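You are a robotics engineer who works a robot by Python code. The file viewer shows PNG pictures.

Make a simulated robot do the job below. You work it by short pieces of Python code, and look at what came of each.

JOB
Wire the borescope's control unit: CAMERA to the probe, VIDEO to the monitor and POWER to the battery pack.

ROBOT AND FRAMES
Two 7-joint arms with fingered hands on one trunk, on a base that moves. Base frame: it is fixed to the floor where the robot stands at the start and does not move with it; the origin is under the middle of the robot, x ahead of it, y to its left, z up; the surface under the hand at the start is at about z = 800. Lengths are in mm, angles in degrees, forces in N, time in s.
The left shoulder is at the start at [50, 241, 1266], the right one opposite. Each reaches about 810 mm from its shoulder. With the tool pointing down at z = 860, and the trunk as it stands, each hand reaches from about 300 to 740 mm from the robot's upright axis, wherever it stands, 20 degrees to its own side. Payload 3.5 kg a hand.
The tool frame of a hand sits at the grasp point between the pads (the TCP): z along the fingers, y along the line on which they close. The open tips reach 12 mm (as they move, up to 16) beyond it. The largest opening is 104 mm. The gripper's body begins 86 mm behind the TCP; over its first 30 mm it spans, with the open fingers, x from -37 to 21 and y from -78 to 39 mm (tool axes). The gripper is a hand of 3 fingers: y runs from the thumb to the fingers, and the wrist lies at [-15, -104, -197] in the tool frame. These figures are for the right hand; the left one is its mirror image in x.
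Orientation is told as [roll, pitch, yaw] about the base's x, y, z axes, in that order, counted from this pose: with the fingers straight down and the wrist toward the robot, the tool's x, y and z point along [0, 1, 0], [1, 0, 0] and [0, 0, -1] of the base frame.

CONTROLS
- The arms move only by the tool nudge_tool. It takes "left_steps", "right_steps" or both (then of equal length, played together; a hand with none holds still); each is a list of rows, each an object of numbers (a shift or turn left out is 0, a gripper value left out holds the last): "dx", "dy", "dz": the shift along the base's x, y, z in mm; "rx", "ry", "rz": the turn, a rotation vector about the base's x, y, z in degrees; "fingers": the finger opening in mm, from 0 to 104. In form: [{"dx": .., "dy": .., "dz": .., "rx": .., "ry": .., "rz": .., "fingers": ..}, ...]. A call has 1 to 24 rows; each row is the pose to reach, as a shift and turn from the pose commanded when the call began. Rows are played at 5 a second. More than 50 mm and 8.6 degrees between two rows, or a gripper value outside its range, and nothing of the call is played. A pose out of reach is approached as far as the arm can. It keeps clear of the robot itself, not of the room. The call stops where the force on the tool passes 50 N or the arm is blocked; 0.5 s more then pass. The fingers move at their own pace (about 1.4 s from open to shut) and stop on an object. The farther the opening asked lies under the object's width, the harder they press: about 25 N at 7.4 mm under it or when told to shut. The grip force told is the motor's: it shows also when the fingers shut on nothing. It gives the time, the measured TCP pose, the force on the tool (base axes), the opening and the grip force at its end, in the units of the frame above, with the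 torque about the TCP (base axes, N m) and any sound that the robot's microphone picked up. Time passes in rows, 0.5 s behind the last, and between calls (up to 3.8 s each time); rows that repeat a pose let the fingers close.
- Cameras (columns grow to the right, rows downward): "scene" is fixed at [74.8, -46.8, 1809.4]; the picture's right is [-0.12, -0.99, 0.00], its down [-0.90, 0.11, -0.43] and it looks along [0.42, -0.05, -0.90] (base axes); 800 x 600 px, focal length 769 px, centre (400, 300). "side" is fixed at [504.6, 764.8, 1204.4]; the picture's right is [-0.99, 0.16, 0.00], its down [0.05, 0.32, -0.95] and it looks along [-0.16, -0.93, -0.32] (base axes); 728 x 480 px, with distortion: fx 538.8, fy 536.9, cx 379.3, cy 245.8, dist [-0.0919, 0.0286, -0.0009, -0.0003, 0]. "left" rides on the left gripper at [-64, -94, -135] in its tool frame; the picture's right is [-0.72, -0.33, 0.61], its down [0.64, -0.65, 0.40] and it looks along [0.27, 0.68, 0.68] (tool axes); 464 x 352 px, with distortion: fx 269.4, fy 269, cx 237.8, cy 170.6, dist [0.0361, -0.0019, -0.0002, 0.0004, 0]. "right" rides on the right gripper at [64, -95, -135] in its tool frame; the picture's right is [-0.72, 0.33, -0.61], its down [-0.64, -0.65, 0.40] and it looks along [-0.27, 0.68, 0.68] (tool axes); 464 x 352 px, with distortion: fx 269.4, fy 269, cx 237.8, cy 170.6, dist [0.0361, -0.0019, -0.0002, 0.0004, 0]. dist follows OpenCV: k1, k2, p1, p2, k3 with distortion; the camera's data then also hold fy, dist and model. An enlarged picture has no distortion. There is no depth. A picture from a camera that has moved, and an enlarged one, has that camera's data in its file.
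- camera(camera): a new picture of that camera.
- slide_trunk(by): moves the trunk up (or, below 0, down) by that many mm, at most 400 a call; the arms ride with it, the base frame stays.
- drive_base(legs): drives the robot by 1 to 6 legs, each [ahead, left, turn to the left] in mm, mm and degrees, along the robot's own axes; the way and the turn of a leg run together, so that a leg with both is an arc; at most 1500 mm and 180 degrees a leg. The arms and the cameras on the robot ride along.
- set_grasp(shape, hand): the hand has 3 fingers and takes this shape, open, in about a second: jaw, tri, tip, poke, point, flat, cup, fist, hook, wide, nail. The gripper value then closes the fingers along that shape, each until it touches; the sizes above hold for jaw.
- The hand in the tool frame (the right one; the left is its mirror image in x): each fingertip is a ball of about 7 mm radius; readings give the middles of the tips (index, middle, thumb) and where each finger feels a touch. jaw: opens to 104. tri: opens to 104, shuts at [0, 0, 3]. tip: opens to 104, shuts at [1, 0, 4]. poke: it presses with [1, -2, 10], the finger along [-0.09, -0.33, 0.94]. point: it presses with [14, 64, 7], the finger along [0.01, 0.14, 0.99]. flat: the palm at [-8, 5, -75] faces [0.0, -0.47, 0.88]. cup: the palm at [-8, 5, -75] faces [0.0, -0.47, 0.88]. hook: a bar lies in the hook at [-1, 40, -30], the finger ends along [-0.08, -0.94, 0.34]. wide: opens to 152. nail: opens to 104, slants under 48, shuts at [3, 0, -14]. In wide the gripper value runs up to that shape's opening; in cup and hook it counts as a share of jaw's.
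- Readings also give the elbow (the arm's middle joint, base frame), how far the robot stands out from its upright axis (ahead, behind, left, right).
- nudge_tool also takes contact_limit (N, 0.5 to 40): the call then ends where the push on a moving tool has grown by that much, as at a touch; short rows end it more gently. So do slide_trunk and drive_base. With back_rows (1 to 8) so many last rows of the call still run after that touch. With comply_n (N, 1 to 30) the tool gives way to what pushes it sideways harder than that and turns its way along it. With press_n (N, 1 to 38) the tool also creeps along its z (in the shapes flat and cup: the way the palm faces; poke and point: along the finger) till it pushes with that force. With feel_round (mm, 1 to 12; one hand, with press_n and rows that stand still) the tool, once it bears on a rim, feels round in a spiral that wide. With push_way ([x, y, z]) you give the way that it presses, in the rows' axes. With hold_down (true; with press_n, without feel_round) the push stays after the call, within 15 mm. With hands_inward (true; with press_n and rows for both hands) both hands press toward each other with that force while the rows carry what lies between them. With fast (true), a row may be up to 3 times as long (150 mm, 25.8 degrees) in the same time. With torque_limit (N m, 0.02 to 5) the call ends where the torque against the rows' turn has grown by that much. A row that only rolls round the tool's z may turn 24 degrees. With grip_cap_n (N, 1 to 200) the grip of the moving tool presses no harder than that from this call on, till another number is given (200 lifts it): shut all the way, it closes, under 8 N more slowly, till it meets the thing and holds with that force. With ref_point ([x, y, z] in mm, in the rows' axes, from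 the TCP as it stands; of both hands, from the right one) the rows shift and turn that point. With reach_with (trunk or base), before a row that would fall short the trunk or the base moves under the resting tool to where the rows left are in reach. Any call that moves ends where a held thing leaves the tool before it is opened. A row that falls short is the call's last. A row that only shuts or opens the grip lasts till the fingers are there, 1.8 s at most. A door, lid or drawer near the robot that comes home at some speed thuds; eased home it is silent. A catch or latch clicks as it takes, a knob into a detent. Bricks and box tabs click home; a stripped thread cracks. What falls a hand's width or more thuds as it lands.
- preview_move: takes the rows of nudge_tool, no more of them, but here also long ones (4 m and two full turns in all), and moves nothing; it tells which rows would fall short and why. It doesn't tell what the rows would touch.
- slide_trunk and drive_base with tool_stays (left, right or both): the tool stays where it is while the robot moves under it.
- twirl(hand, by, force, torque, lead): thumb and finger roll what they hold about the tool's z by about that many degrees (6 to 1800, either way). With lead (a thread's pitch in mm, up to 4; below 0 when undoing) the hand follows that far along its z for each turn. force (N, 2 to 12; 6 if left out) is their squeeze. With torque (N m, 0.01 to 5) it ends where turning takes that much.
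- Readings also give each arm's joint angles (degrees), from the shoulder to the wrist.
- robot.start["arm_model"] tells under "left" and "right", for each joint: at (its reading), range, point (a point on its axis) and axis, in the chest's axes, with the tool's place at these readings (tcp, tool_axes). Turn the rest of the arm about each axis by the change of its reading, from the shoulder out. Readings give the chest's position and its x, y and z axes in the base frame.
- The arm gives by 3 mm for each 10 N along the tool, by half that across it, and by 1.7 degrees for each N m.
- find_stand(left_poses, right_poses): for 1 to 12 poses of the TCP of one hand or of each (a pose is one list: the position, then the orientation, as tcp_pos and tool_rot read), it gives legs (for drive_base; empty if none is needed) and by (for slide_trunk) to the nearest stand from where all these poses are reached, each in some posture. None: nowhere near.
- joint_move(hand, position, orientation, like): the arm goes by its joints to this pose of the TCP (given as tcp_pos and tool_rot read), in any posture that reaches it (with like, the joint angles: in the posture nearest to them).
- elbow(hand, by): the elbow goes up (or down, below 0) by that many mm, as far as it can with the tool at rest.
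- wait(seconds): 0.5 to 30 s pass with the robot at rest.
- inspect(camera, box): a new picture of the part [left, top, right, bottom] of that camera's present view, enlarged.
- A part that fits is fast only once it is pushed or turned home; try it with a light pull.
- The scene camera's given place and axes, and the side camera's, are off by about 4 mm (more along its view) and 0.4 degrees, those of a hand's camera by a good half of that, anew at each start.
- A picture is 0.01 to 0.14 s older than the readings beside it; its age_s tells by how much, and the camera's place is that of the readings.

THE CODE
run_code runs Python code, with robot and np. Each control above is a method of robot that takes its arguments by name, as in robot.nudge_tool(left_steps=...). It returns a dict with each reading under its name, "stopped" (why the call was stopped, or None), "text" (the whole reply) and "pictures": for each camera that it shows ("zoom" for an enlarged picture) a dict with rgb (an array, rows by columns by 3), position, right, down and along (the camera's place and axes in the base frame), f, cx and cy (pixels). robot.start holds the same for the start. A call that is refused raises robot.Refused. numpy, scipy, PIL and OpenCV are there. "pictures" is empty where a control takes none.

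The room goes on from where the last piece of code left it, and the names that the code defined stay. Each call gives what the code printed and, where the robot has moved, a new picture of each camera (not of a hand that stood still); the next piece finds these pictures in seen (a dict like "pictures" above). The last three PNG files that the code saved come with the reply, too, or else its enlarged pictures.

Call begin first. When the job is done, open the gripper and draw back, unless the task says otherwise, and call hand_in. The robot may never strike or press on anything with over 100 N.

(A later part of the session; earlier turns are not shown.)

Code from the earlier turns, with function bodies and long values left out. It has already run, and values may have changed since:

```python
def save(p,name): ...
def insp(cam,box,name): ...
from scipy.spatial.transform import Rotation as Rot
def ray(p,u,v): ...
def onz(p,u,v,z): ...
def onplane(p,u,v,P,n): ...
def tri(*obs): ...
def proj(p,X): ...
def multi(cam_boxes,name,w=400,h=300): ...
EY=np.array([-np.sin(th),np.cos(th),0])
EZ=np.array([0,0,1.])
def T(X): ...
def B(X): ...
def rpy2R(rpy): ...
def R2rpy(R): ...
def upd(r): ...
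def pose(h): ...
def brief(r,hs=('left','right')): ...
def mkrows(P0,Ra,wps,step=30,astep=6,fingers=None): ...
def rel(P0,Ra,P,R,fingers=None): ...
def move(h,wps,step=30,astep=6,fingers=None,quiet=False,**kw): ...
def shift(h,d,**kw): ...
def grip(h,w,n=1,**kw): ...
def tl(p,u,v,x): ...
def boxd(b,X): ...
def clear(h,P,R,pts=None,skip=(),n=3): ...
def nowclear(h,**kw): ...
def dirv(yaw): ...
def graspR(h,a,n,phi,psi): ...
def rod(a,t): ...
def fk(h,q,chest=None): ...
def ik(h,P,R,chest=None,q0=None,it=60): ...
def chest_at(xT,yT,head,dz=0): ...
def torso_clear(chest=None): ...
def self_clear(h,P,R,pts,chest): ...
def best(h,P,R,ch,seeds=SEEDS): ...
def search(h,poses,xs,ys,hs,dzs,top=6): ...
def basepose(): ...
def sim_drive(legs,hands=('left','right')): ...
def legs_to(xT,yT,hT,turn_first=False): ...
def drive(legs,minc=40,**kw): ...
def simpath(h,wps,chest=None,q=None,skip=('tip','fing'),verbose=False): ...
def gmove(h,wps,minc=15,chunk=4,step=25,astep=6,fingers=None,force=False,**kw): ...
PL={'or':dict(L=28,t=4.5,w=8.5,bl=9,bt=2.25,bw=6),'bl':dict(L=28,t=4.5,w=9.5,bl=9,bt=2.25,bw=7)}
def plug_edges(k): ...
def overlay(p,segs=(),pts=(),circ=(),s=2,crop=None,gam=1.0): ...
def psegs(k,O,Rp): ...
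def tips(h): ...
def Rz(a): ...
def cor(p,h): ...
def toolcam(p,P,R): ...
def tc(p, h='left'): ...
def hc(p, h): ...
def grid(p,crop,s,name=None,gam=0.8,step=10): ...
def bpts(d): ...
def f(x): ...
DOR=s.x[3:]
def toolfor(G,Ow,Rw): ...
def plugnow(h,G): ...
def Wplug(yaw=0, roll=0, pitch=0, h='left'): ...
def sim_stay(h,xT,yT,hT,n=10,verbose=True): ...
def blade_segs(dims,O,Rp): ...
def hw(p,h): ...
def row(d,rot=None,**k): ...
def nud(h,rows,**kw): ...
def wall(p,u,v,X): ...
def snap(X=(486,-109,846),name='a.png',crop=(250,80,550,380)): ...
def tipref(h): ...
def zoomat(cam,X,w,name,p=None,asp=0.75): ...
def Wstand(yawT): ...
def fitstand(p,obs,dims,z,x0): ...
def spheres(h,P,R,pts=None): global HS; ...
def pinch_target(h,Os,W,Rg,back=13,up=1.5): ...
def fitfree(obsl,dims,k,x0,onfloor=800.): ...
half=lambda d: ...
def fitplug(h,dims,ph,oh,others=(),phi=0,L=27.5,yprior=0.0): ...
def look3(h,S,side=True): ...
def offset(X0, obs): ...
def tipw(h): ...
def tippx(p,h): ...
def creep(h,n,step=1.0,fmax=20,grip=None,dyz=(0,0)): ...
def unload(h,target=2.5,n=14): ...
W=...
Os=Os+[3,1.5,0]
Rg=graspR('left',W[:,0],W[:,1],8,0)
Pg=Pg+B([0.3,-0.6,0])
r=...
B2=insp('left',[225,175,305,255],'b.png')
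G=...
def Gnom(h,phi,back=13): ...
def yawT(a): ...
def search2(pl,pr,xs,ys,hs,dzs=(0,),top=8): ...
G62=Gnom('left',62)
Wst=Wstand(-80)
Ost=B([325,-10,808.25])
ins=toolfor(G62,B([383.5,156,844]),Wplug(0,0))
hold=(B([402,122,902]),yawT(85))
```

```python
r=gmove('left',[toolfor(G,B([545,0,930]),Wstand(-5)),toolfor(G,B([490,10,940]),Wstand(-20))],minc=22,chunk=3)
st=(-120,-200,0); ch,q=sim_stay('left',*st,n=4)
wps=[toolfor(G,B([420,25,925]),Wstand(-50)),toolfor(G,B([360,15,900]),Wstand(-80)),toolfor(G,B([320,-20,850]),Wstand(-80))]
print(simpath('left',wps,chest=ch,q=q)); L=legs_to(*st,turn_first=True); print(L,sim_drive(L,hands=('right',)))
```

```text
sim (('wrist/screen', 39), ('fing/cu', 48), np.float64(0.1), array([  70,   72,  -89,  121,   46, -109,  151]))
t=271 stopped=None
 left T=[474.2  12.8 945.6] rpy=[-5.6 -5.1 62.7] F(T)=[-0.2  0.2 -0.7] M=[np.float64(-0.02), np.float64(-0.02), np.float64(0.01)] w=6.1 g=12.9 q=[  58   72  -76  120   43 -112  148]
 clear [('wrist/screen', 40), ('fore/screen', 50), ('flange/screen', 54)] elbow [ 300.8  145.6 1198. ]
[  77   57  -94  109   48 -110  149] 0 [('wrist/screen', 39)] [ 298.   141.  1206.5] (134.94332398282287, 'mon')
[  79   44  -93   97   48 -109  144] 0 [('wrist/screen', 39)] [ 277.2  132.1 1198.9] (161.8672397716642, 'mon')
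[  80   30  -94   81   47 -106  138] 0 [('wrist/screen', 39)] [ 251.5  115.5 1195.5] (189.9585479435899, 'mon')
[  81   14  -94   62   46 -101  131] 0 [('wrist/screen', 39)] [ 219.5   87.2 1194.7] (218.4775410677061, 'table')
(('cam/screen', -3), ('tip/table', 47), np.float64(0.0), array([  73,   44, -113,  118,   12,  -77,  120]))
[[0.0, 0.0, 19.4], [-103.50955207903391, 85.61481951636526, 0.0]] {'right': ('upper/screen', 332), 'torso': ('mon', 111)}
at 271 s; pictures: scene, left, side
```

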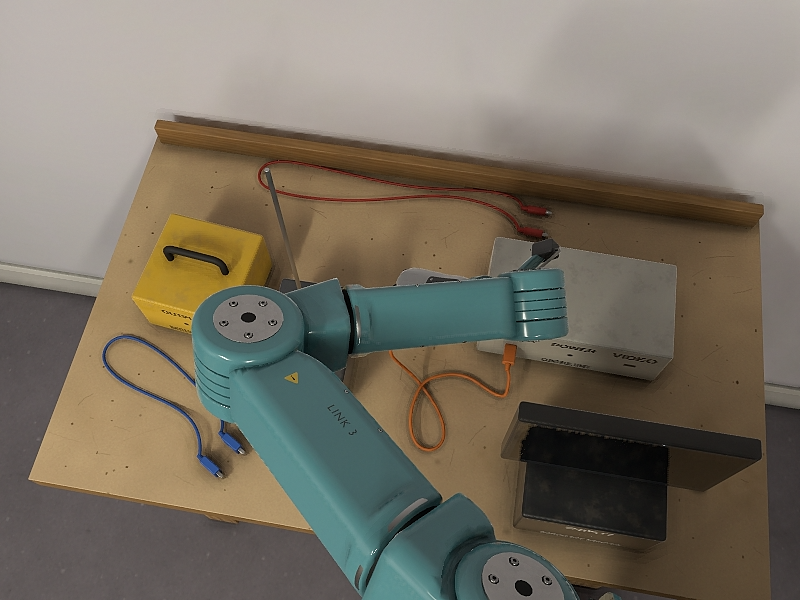

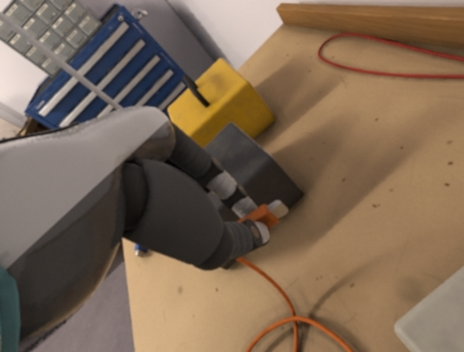

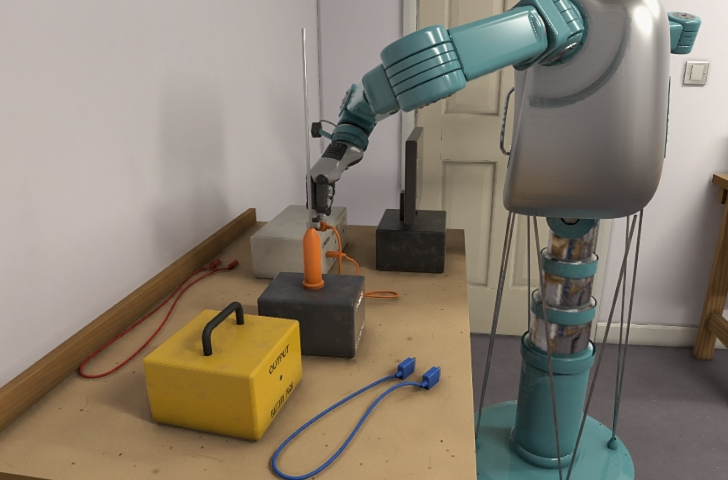

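```python
st=(-140,-190,0); L=legs_to(*st,turn_first=True); r=upd(robot.drive_base(legs=L,tool_stays='left')); brief(r); p,hd=basepose(); print(T(p),hd+16.6,nowclear('left'))
wps=[toolfor(G,B([440,55,940]),Wstand(-45)),toolfor(G,B([380,50,925]),Wstand(-80)),toolfor(G,B([310,15,880]),Wstand(-80)),toolfor(G,B([305,5,840]),Wstand(-80))]
r=gmove('left',wps,minc=18,chunk=4)
```

```text
t=278 stopped=None
 left T=[475.5  19.7 946.4] rpy=[-5.9 -5.5 63. ] F(T)=[-0.6  0.1 -0.7] M=[np.float64(-0.01), np.float64(0.05), np.float64(-0.02)] w=6.1 g=12.7 q=[  76   10  -82   52   34 -101  122]
 right T=[  36.  -731.  1180.8] rpy=[ -0.2  -0.1 -12.1] F(T)=[-0.4 -0.1 -0.2] M=[np.float64(-0.02), np.float64(-0.02), np.float64(0.02)] w=0.0 g=24.8 q=[ 90 141 -66 120 118 -71 -24]
[-148.8 -189.6    0. ] -0.29999999999999716 [('fore/screen', 36), ('wrist/screen', 39), ('flange/screen', 55)]
sim (('wrist/screen', 21), ('tip/table', 37), np.float64(0.0), array([ 60,  49, -97, 116,   8, -75, 109]))
t=284 stopped=None
 left T=[301.   18.9 845.7] rpy=[-5.6 -5.3  2.5] F(T)=[ 0.5 -0.2 -0.1] M=[np.float64(0.01), np.float64(0.01), np.float64(0.0)] w=6.1 g=13.2 q=[ 58  48 -96 116   8 -75 109]
 clear [('tip/table', 37), ('fing/table', 51), ('fing/probe', 74)] elbow [  86.   253.2 1131.4]
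at 284 s; pictures: scene, right, left, side
```

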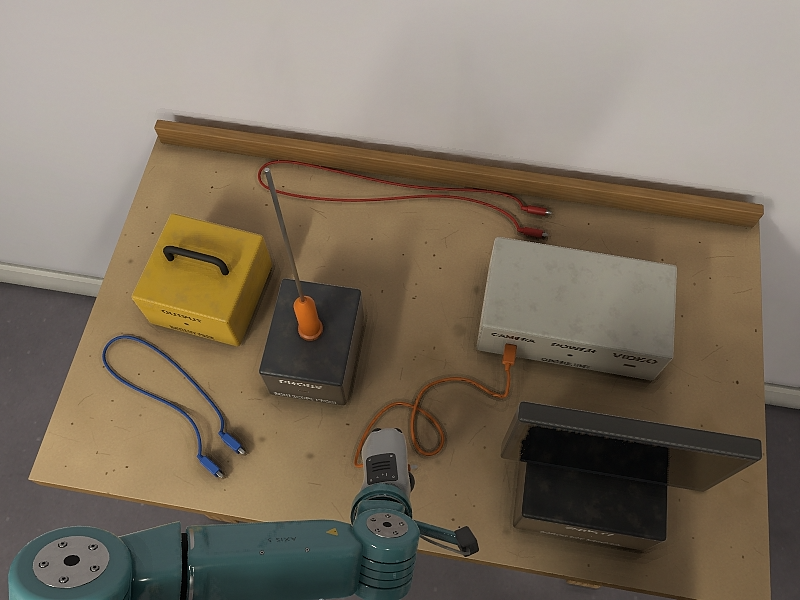

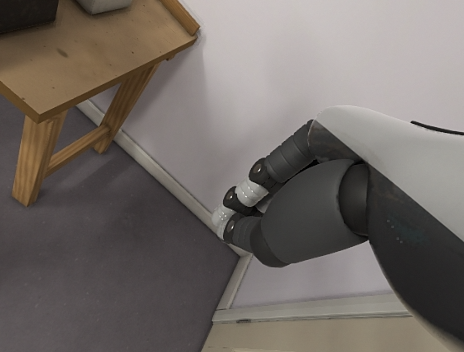

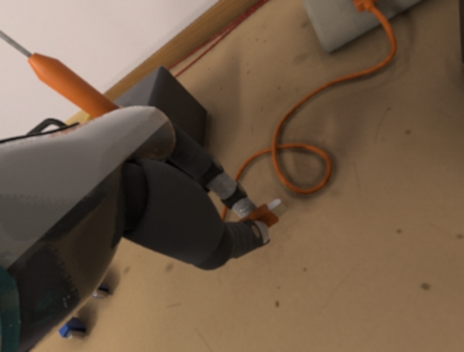

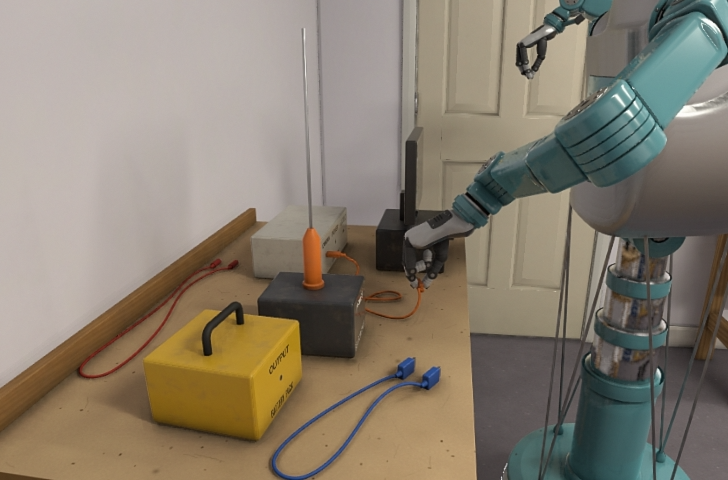

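```python
B2=insp('left',[225,175,305,255],'b.png'); overlay(hc(B2,'left'),blade_segs(DOR,*G),gam=0.7).save('b.png'); grid(B2,[170,90,350,270],5,'a.png',gam=0.6)
O,Rp=plugnow('left',G); F3=zoomat('side',O,50,'c.png'); overlay(F3,psegs('or',O,Rp),s=1).save('c.png')
```

```text
at 284 s; pictures: b.png, a.png, c.png
```

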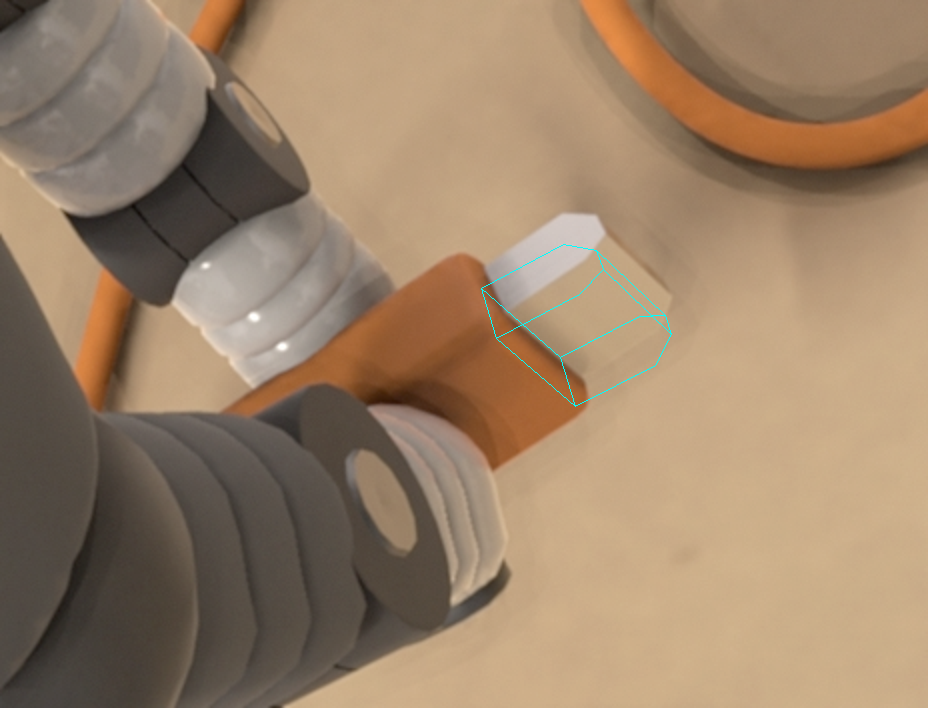

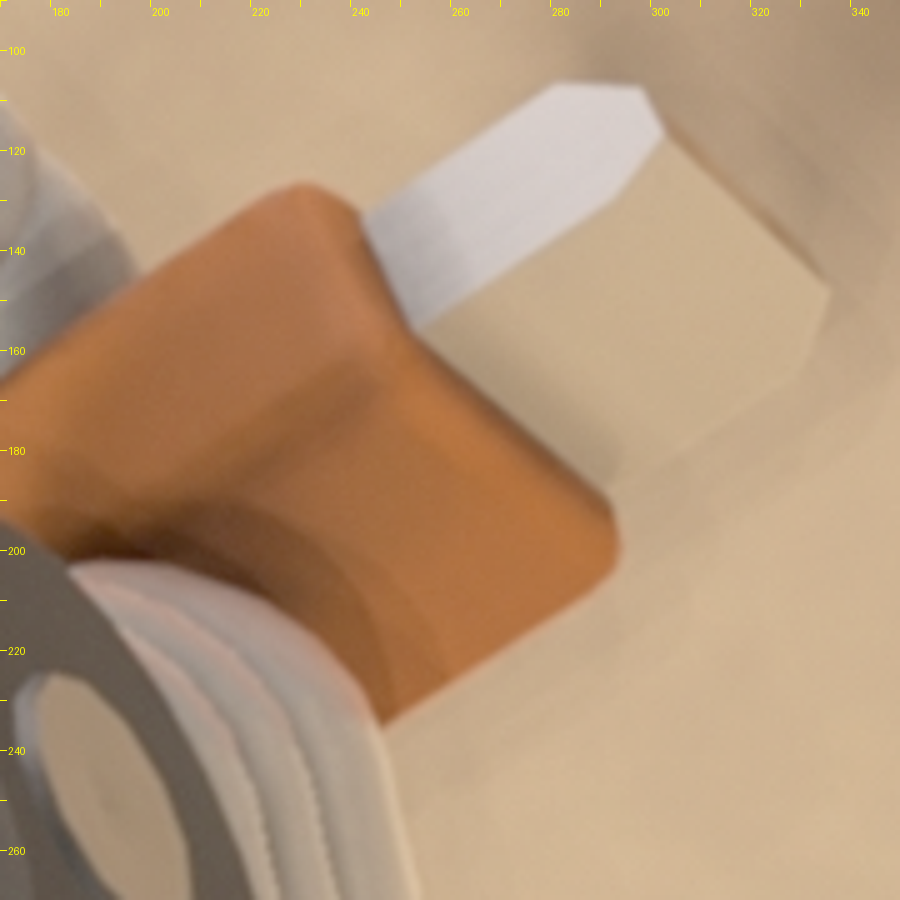

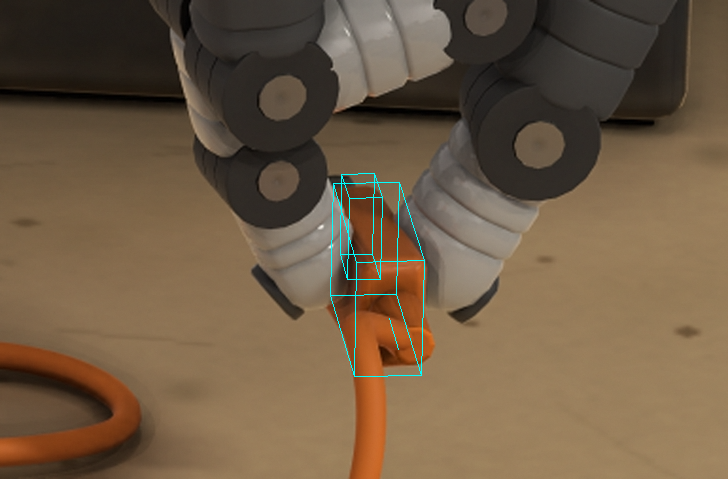

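```python
G=fitplug('left',DOR,hc(B2,'left'),{'b+':(242.5,133),'b-':(252.5,156),'c+':(281,106.5),'c-':(292,130.5),'t+':(298.5,107.5),'t-':(303,116.5),'T-':(336,148),'C-':(329,165),'B-':(291,189)},phi=8)
def putdown(h,x,y,yaw,zc):
    r=gmove(h,[toolfor(G,B([x,y,zc+8]),Wstand(yaw))],minc=15)
    if not r: return
    r=nud(h,[row([0,0,-0.8*i]) for i in range(1,16)],contact_limit=1.8); O,Rp=plugnow(h,G); print('O',T(O))
    r=nud(h,[row([0,0,0.3],fingers=f) for f in (6,8,10,12,14,17,17)])
    r=nud(h,[row([0,0,d]) for d in (3,8,15,25,45)]); return O
O=putdown('left',305,5,-80,808.25)
F1=zoomat('left',O+10*EY,90,'a.png'); F3=zoomat('side',O+15*EY,40,'b.png')
sg=psegs('or',O,Wstand(-80)); overlay(hw(F1,'left'),sg).save('a.png'); overlay(F3,sg,s=1).save('b.png')
```

```text
O [-16.3  -1.    7.9] shifts [] res 0.6 a [-99.4  -4.8   9.6] n [-4.1 99.6  7.4] phi 5.5 pinch in plug [-16.7   0.    2.8]
sim (('cam/screen', 92), ('tip/table', 13), np.float64(0.0), array([ 58,  50, -99, 112,   6, -65, 106]))
t=285 stopped=None
 left T=[301.9  23.6 821.9] rpy=[-5.9 -4.  -3.5] F(T)=[ 0.3 -0.5 -0.2] M=[np.float64(0.01), np.float64(-0.03), np.float64(0.05)] w=6.1 g=13.7 q=[ 58  50 -98 112   6 -65 105]
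 clear [('tip/table', 14), ('fing/table', 27), ('fing/probe', 67)] elbow [  78.3  262.4 1130.9]
t=289 stopped=stopped in row 14 (left hand): the force on the tool changed by as much as was asked; the commanded pose now lies on the row's line, as far along as the tool got
 left T=[303.   22.1 814.9] rpy=[-6.  -4.  -3.5] F(T)=[-0.2  0.2  1. ] M=[np.float64(0.01), np.float64(-0.01), np.float64(-0.04)] w=6.1 g=12.3 q=[ 58  49 -99 110   6 -64 107]
   left_touch [[-2.4, 4.5, 4.5], None, [-2.3, -5.0, 3.1]]
O [306.3   5.3 808.7]
t=291 stopped=None
 left T=[302.4  23.5 814.2] rpy=[-5.9 -4.  -3.5] F(T)=[ 0.3  0.4 -0.4] M=[np.float64(-0.01), np.float64(0.0), np.float64(-0.01)] w=16.7 g=0.0 q=[ 58  49 -99 110   6 -64 107]
   left_mean force [-0.1 -0.1 -0. ]
t=292 stopped=None
 left T=[302.2  22.1 858.6] rpy=[-6. -4. -4.] F(T)=[ 1.3  0.4 -0.3] M=[np.float64(-0.01), np.float64(0.02), np.float64(-0.02)] w=16.6 g=0.0 q=[ 61  53 -97 118  11 -68 103]
at 292 s; pictures: scene, left, side, a.png, b.png
```

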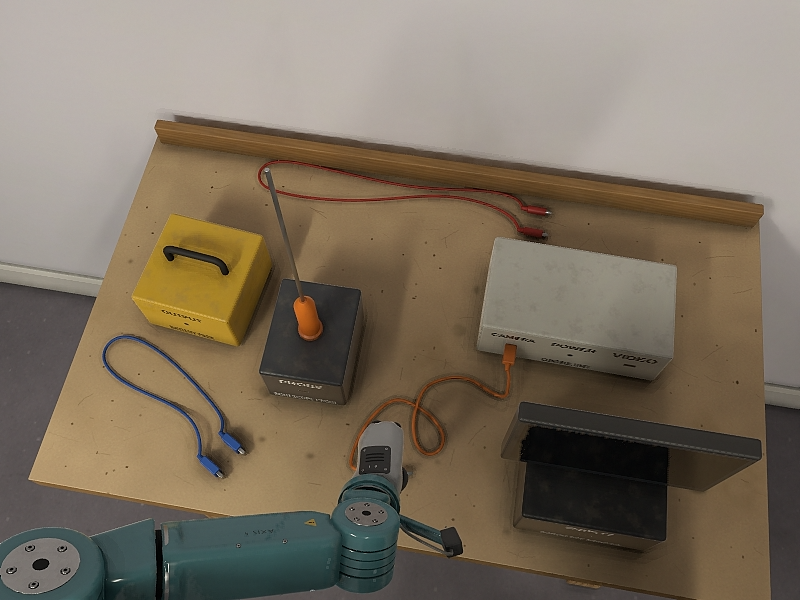

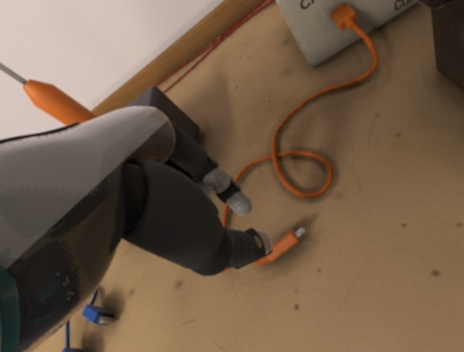

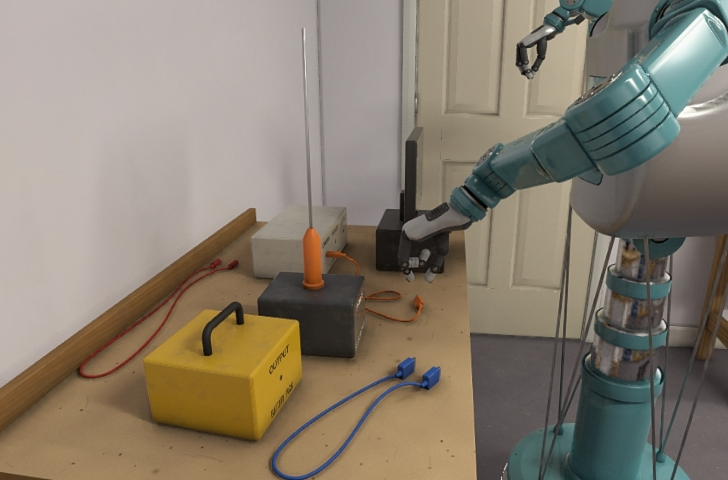

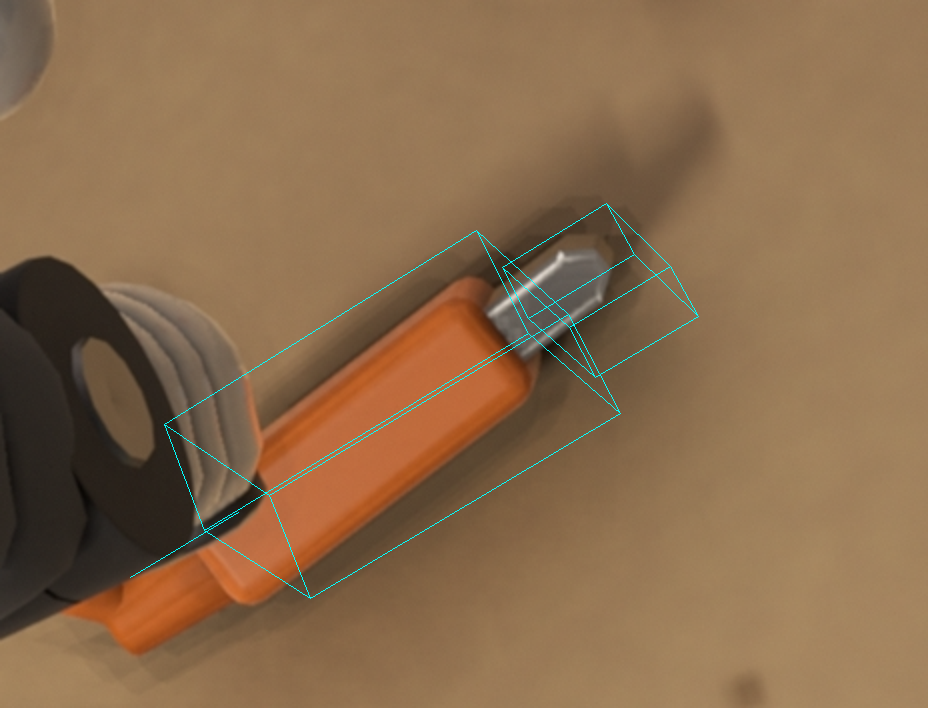

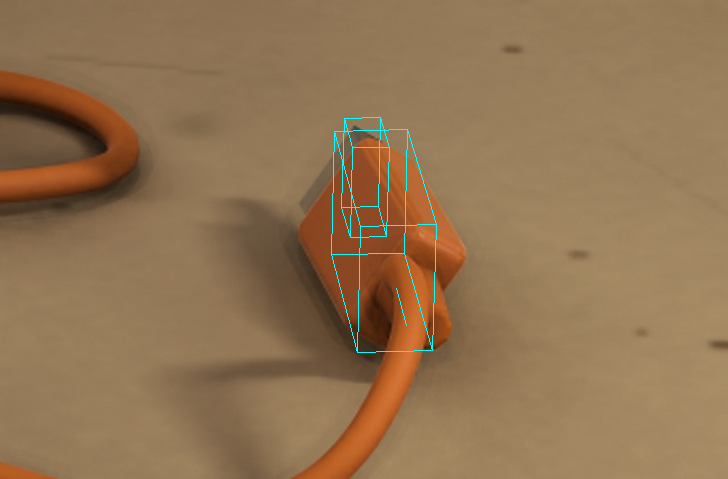

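```python
oL=half({'b+':(487,315),'c+':(560,256),'t+':(594,254),'t-':(606,266),'c-':(600,300),'b-':(525,357),'rel':(122,630)})
Os,W=fitfree([(hw(F1,'left'),oL),(F3,{'c+':(353,126),'C+':(301,205),'rel':(425,318)})],DOR,'or',[305,5,808,-78,0,40],onfloor=None)
PL['or']['t']=4.2
def rest(Os,W,k='or'):
    d=PL[k]; c=np.array([(x,t*(d['t']-.5),w*(d['w']-.5)) for x in(-.5,-d['L']+.5) for t in(-1,1) for w in(-1,1)]); return (Os+c@W.T)[:,2].min()-0.3
print(rest(Os,W))
sg=psegs('or',Os,W); overlay(hw(F1,'left'),sg).save('a.png'); overlay(F3,sg,s=1).save('b.png')
```

```text
fit [309.6   9.8 803.5 -73.9   1.7  30.7   1.7  -6.3] res mm 0.47
794.6820380805107
at 292 s; pictures: a.png, b.png
```

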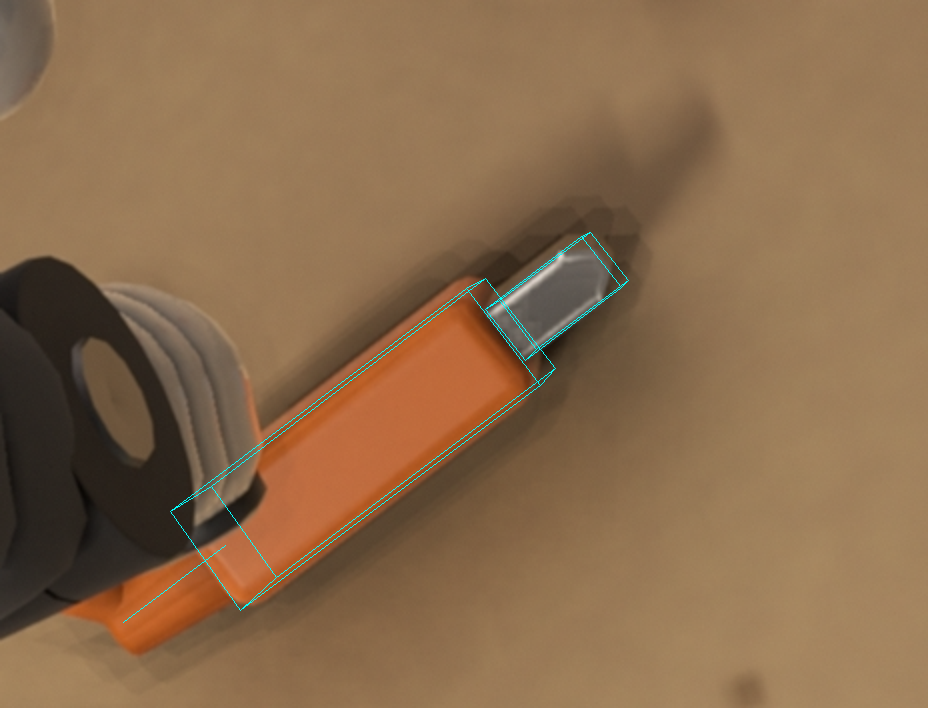

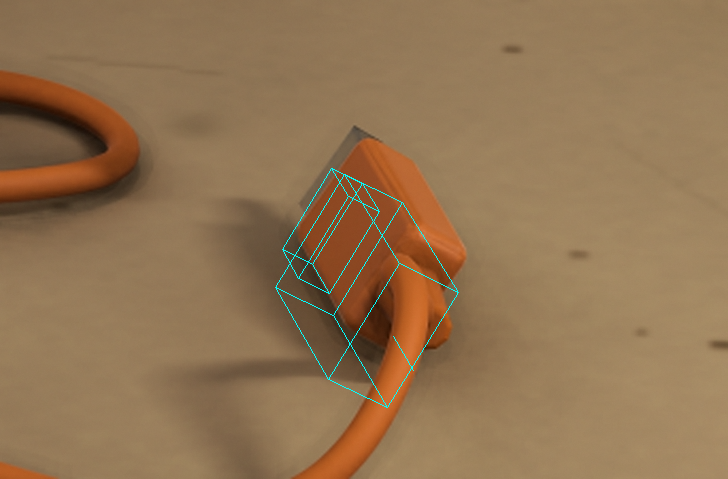

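```python
Os,W=fitfree([(hw(F1,'left'),oL),(F3,{'c+':(353,126),'C+':(301,205),'rel':(425,318)})],DOR,'or',[305,5,808,-78,0,30],onfloor=800.3)
a=W[:,0].copy(); a[2]=0; a/=np.linalg.norm(a); n=Rot.from_rotvec(a*10,degrees=True).apply(np.cross(EZ,a)); print(n*100,W[:,1]*100)
Rg=graspR('left',a,n,56,0); Pg=pinch_target('left',Os,W,Rg,back=14,up=2.5); print(T(Pg),clear('left',Pg,Rg,n=6))
r=gmove('left',[(Pg+[0,0,60],Rg),(Pg+[0,0,24],Rg)],minc=12,fingers=24)
F1=insp('left',[215,180,315,280],'a.png'); overlay(hw(F1,'left'),psegs('or',Os,W),circ=tips('left')).save('a.png')
F2=zoomat('scene',Os+15*EY+[0,0,10],70,'b.png'); overlay(F2,psegs('or',Os,W),circ=tips('left'),s=1).save('b.png')
```

```text
fit [307.    8.1 808.7 -73.9   0.8  30.7  -1.2  -1.1] res mm 0.96
[98.5 -0.1 17.4] [86.  -0.7 51. ]
[302.3  24.6 813. ] [('tip/table', 4), ('fing/table', 12), ('hand/table', 23), ('flange/table', 35), ('wrist/table', 61), ('fing/probe', 62)]
sim (('hand/table', 47), ('tip/table', 28), np.float64(0.5), array([ -5,  40, -22,  96, -66,   6, 157]))
t=296 stopped=None
 left T=[302.6  25.2 838. ] rpy=[-55.7  -9.8  -0.1] F(T)=[-0.7  0.4 -0.4] M=[np.float64(0.0), np.float64(-0.02), np.float64(-0.03)] w=24.1 g=0.1 q=[ -5  40 -22  96 -70   6 161]
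 clear [('tip/table', 29), ('fing/table', 37), ('hand/table', 48)] elbow [-107.3  234.6 1029.6]
at 296 s; pictures: scene, left, side, a.png, b.png
```

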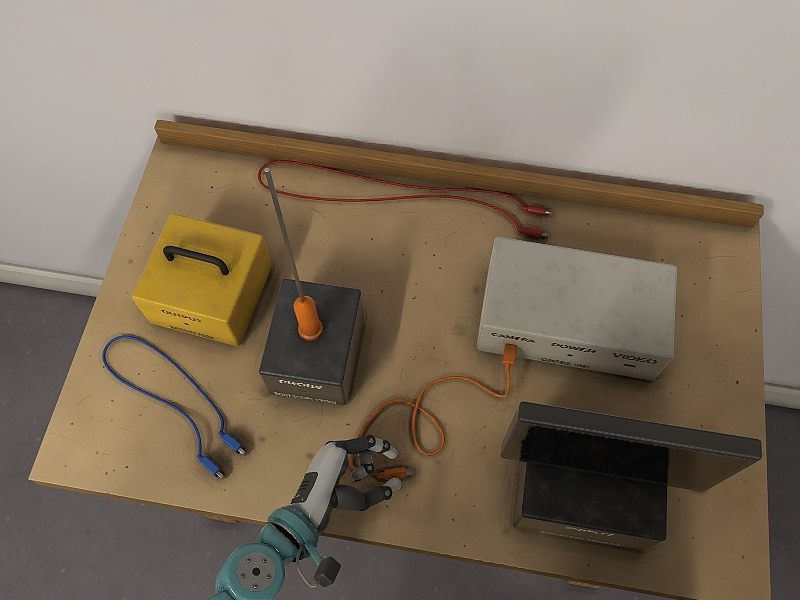

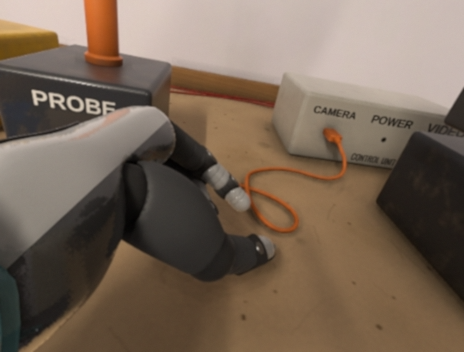

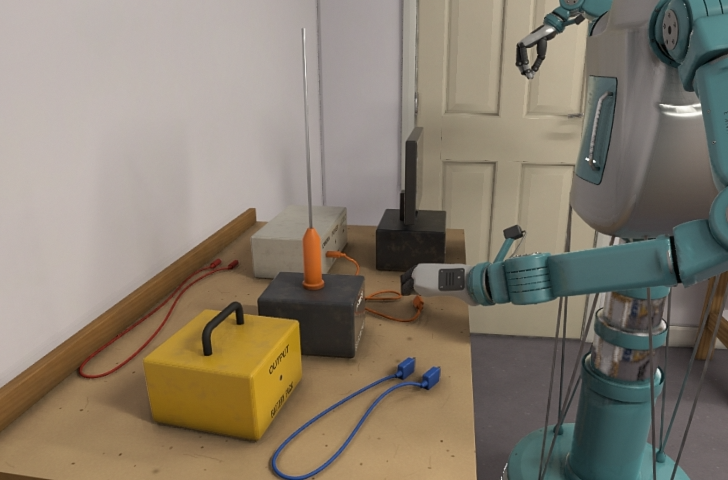

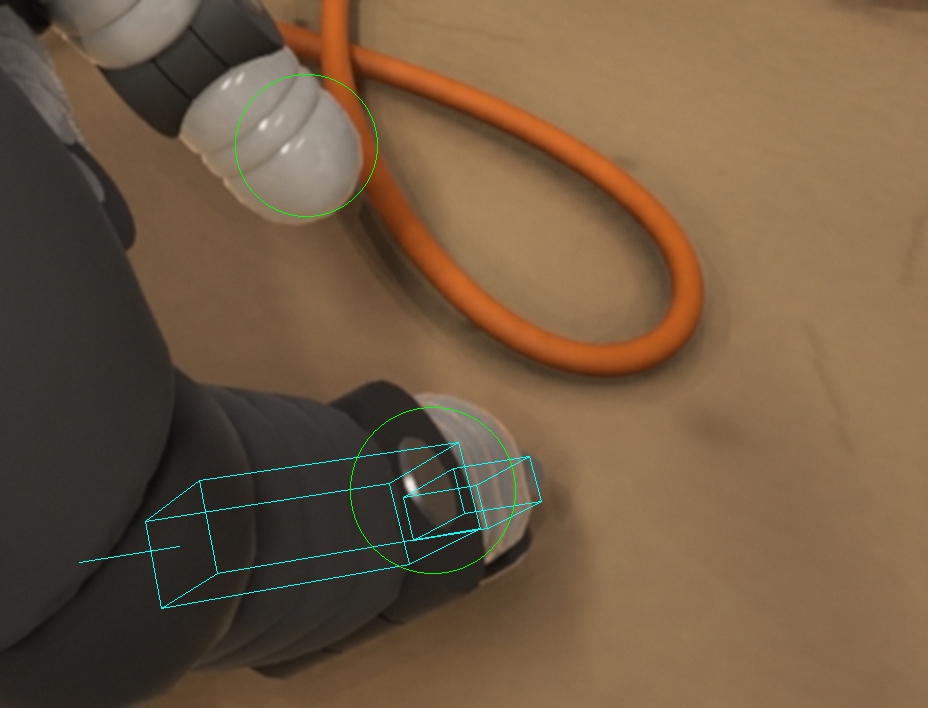

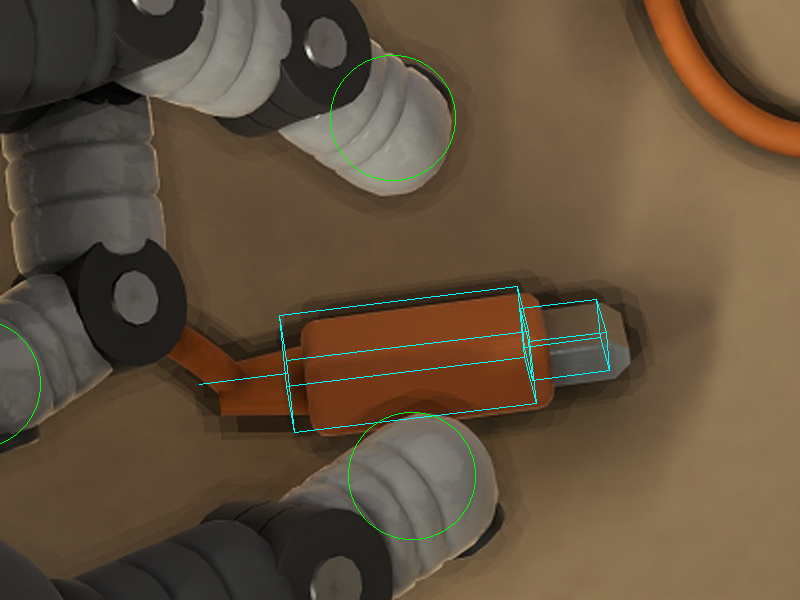

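```python
Pg=Pg+B([0,-1,0]); P,R=pose('left'); d=T(Pg-P); print(d)
r=nud('left',[row([d[0],d[1],d[2]*s]) for s in np.linspace(0.15,1,10)],contact_limit=2)
F1=insp('left',[215,170,315,270],'a.png'); overlay(hw(F1,'left'),psegs('or',Os,W),circ=tips('left')).save('a.png')
F2=zoomat('scene',Os+15*EY,70,'b.png'); overlay(F2,psegs('or',Os,W),circ=tips('left'),s=1).save('b.png')
```

```text
[ -0.3  -1.6 -25. ]
t=299 stopped=stopped in row 10 (left hand): the force on the tool changed by as much as was asked; the commanded pose now lies on the row's line, as far along as the tool got
 left T=[303.5  24.  813.5] rpy=[-55.7  -9.8   0. ] F(T)=[-0.  -0.6  0.3] M=[np.float64(0.03), np.float64(0.01), np.float64(-0.05)] w=25.6 g=0.0 q=[ -5  34 -18  90 -65  11 150]
   left_touch [None, None, [4.5, -21.2, 12.0]]
at 299 s; pictures: scene, left, side, a.png, b.png
```

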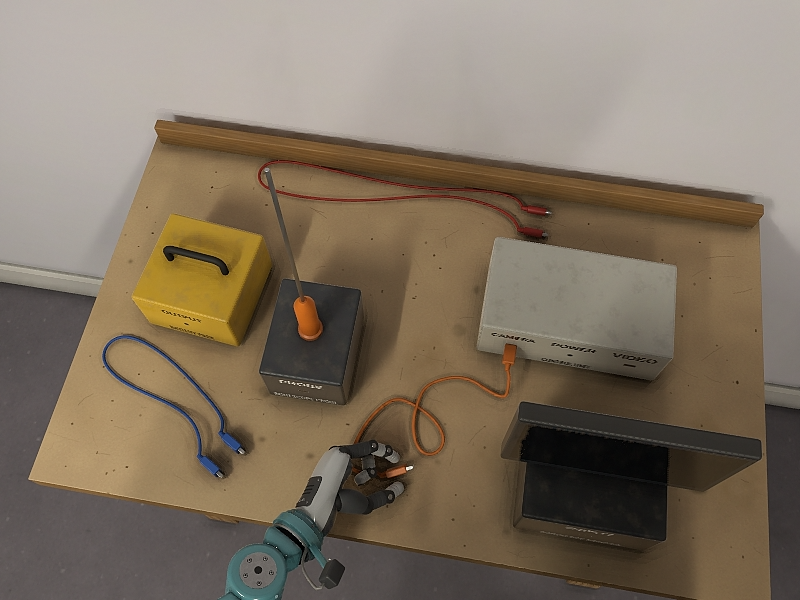

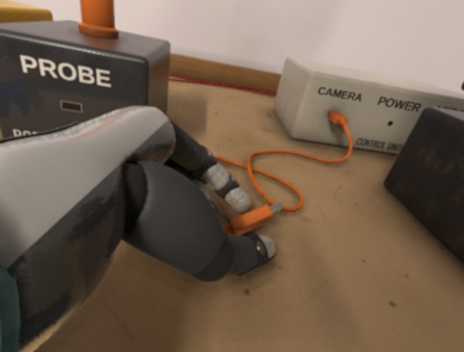

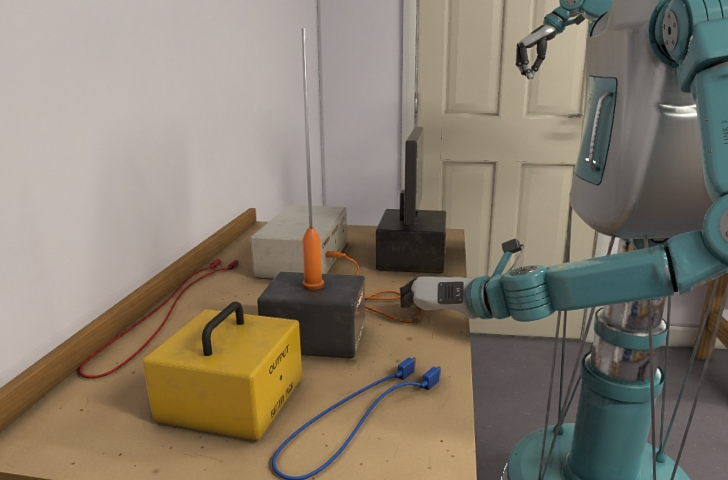

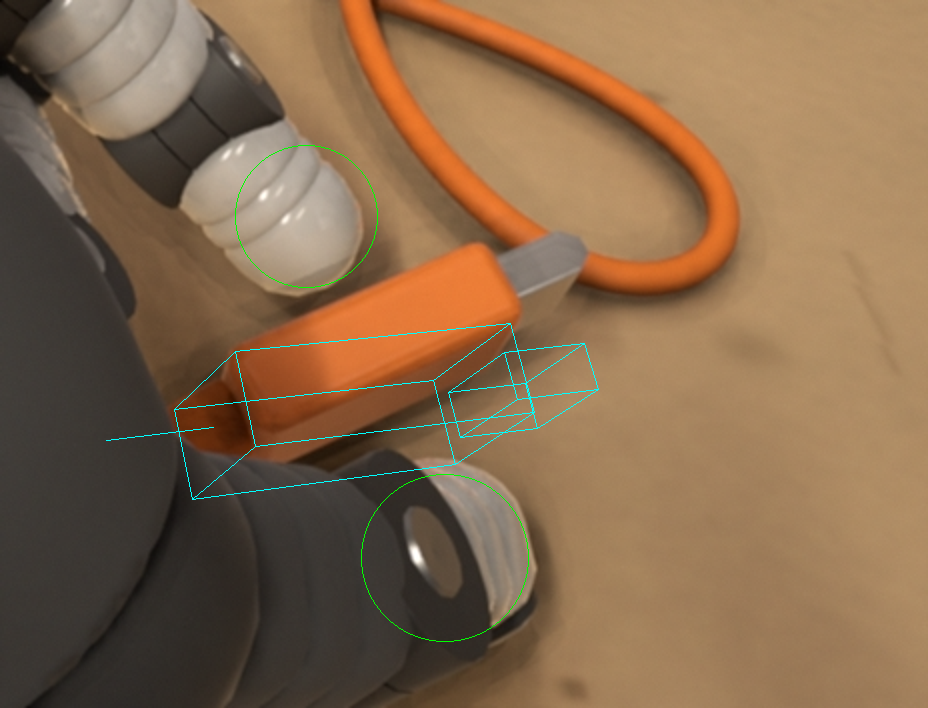

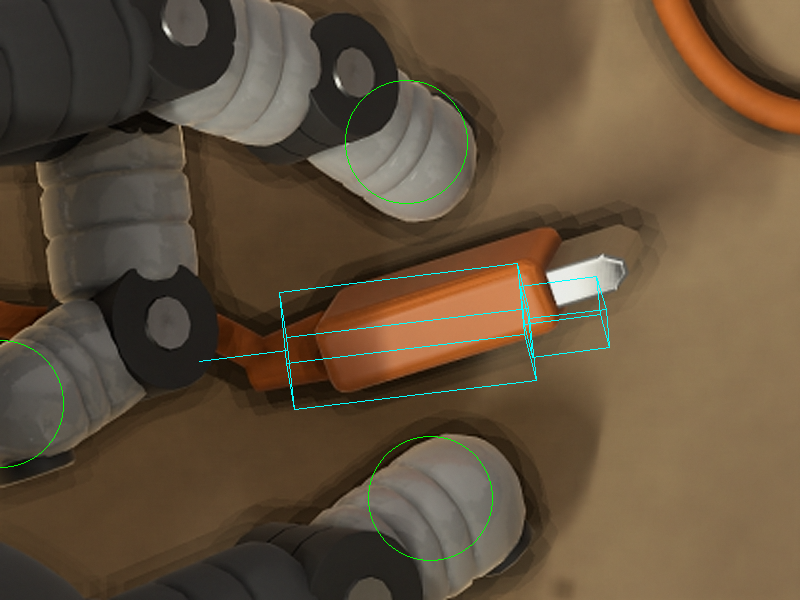

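```python
r=nud('left',[row([0.8,-1.0,0.3],fingers=0)]*4,grip_cap_n=5)
r=nud('left',[row([0,0,0],fingers=0)]*2+[row([0,0,d]) for d in(3,8,16,30,45)],grip_cap_n=14)
print(r['left_fingertips'])
B2=insp('left',[225,175,305,255],'b.png'); grid(B2,[170,90,350,270],5,'a.png',gam=0.6)
F2=zoomat('scene',pose('left')[0],60,'b.png')
```

```text
t=300 stopped=None
 left T=[302.5  23.6 814.9] rpy=[-55.7  -9.9   0. ] F(T)=[ 0.1  0.1 -0.3] M=[np.float64(-0.01), np.float64(0.02), np.float64(-0.04)] w=6.0 g=4.8 q=[ -5  34 -18  90 -65  11 150]
   left_mean force [-0.  -0.   0.1]
   left_touch [[-0.3, 6.4, 4.6], None, [-0.6, -3.0, 1.7]]
t=302 stopped=None
 left T=[303.9  23.9 858.6] rpy=[-55.7  -9.8   0. ] F(T)=[-0.1  0.4 -0.4] M=[np.float64(0.01), np.float64(-0.01), np.float64(0.0)] w=3.9 g=14.4 q=[ -1  50 -32 101 -60  -3 160]
   left_touch [[0.2, 7.7, 3.6], None, [0.5, -3.2, 2.7]]
[[-1.3, 10.6, 4.6], [9.5, -2.6, -58.1], [-0.2, -8.2, 2.7]]
at 302 s; pictures: scene, left, side, a.png, b.png
```

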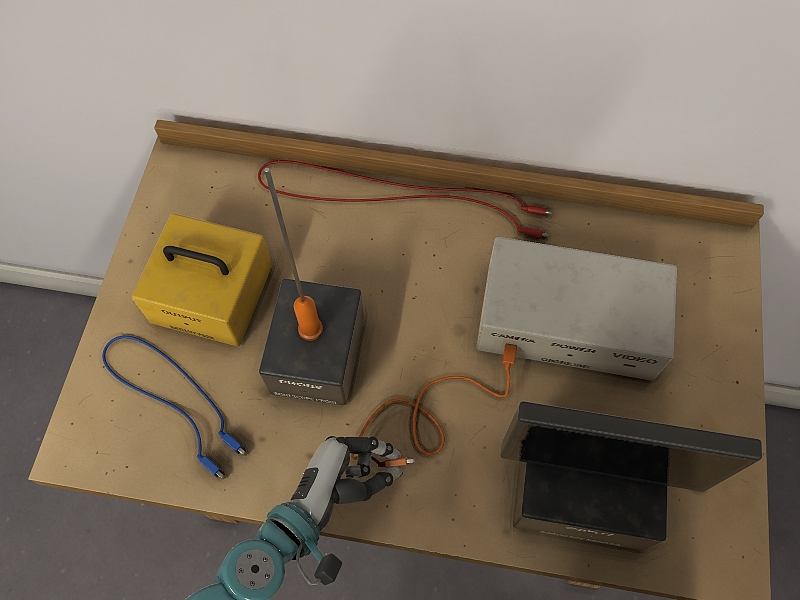

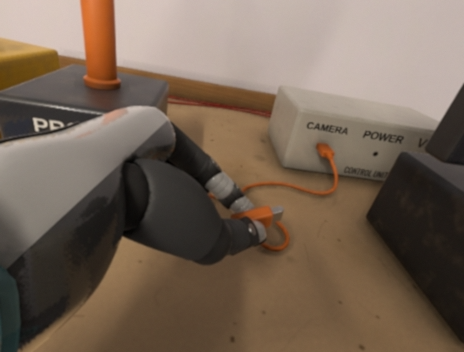

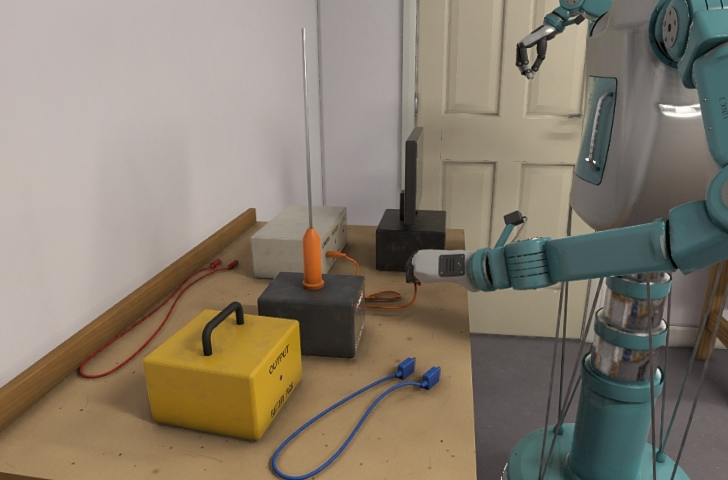

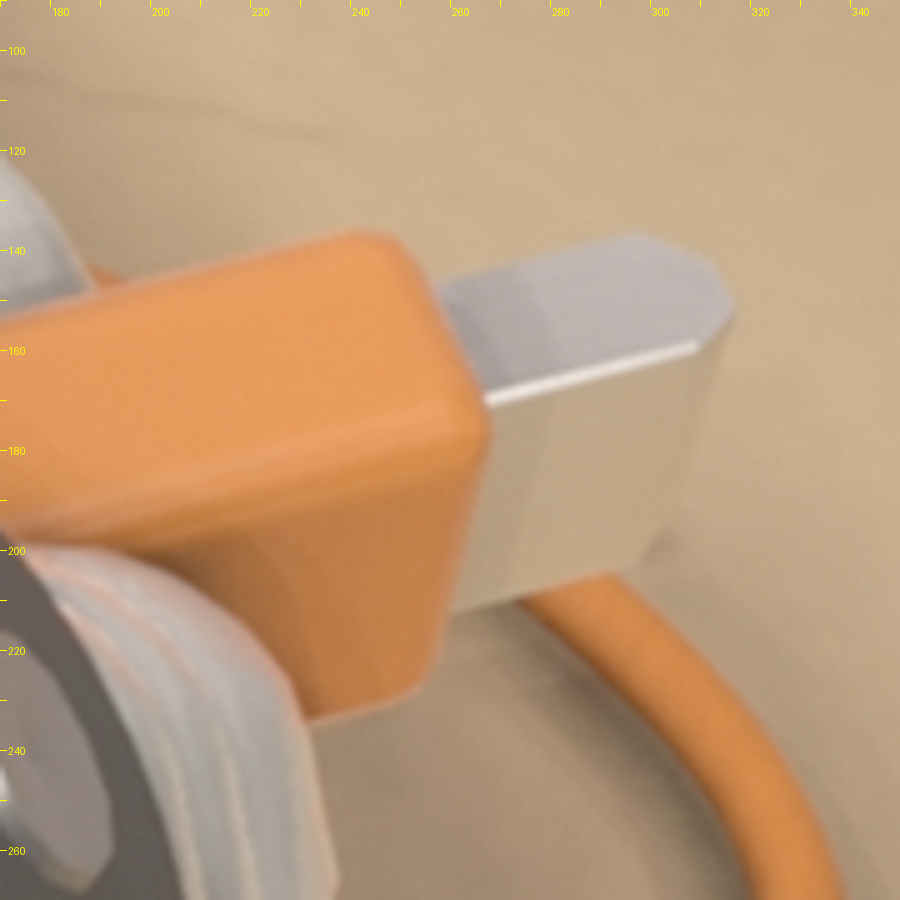

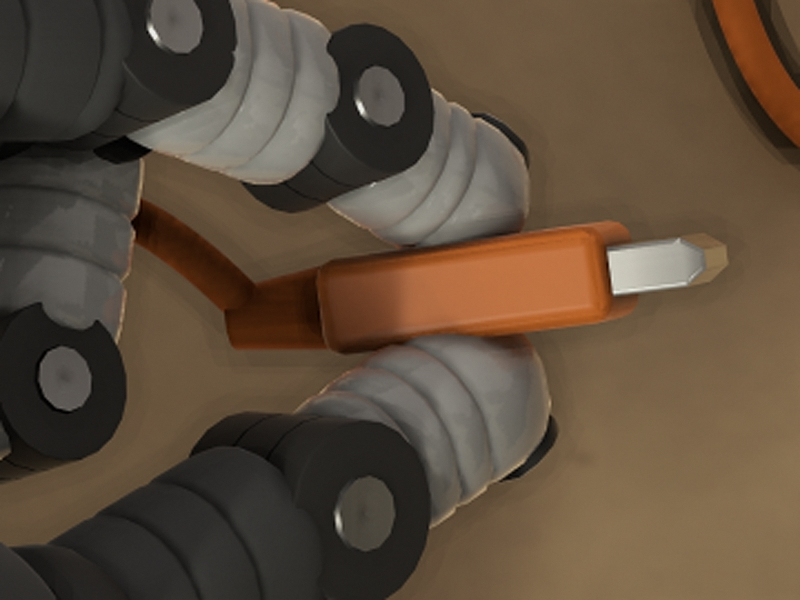

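```python
P,R=pose('left')
G=fitplug('left',DOR,hc(B2,'left'),{'c+':(297,136),'c-':(309.5,159.5),'t+':(313,143),'t-':(317,152),'C-':(297,202.5)},[(toolcam(F2,P,R),{'c+':(682,238),'c-':(688,286),'t+':(703,251),'t-':(705,270),'T+':(725,244),'T-':(727,263),'b+':(607,249),'b-':(613,296),'rel':(230,328)})],phi=45,yprior=1.2)
print(clear('left',*toolfor(G,B([383.5,156,844]),Wplug(0,0)),n=6))
```

```text
O [-11.3   1.4  14. ] shifts [2.9 1.3] res 1.4 a [-74.2   0.6  67.1] n [-5.  99.7 -6.5] phi 42.1 pinch in plug [-15.4  -1.3   0.3]
[('fing/table', -2), ('tip/probe', 7), ('fing/probe', 13), ('hand/table', 16), ('tip/table', 31), ('hand/probe', 59)]
at 302 s; pictures: none, as the robot has not moved
```

```python
O,Rp=plugnow('left',G)
wps=[(pose('left')[0]+[0,0,25],None),toolfor(G,B([320,70,895]),Wplug(-50,55)),toolfor(G,B([335,120,890]),Wplug(-20,20)),toolfor(G,B([345,150,875]),Wplug(0,4))]
P,R=pose('left'); print(robot.preview_move(left_steps=[rel(P,R,w[0],R if w[1] is None else w[1]) for w in wps])['text'])
r=gmove('left',wps,minc=18,chunk=3)
ins=toolfor(G,B([383.5,156,844]),Wplug(0,2))
res=search2([ins],[hold],[-130,-70],[-100,-30,40],[15,30],[0,60],top=6)
```

```text
every row is in reach
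left fingertips at the last pose, as now bent (base frame): [[358.0, 48.0, 866.0], [322.0, 100.0, 880.0], [357.0, 49.0, 885.0]]
sim (('hand/table', 52), ('fing/table', 34), np.float64(0.5), array([ 31,  71, -66,  85, 158, -25,  75]))
t=311 stopped=None
 left T=[326.9 150.5 877.1] rpy=[167.9  89.4 -76.3] F(T)=[ 0.   0.  -0.6] M=[np.float64(0.04), np.float64(-0.03), np.float64(0.03)] w=3.9 g=13.8 q=[ 30  71 -66  87 158 -24  75]
 clear [('fing/table', 34), ('tip/probe', 46), ('hand/table', 52)] elbow [ -26.5  323.8 1160.7]
42 (-70, 40, 30, 60) (190, 'screen') [(array([ 35,   7, -69,  54,  98, -28, 105]), ('fore/table', 95), 35), (array([ 65,  48, -97,  96,  69, -29,  -2]), ('fore/screen', 42), 157)]
40 (-70, -30, 30, 60) (171, 'screen') [(array([ 36,  11, -63,  49, 105, -37,  94]), ('fore/table', 95), 55), (array([ 67,  36, -97,  86,  69, -31,   1]), ('fore/screen', 40), 171)]
37 (-70, -100, 30, 60) (168, 'screen') [(array([ 38,   9, -49,  37, 103, -49,  83]), ('fore/table', 95), 59), (array([ 68,  22, -96,  72,  74, -32,  -2]), ('fore/screen', 37), 152)]
33 (-70, -30, 30, 0) (165, 'screen') [(array([ 35,  18, -58,  73,  84, -40, 119]), ('fore/table', 95), 88), (array([ 74,  41, -93,  98,  67, -39,   8]), ('fore/screen', 33), 164)]
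32 (-70, -100, 30, 0) (154, 'mon') [(array([ 38,  21, -53,  66,  95, -46, 106]), ('fore/table', 95), 107), (array([ 76,  28, -94,  85,  69, -40,   7]), ('fore/screen', 32), 172)]
32 (-70, 40, 30, 0) (167, 'table') [(array([ 42,  16, -76,  76,  78, -27, 137]), ('fore/table', 95), 86), (array([ 72,  54, -93, 107,  68, -37,   3]), ('fore/screen', 32), 151)]
at 311 s; pictures: scene, left, side
```

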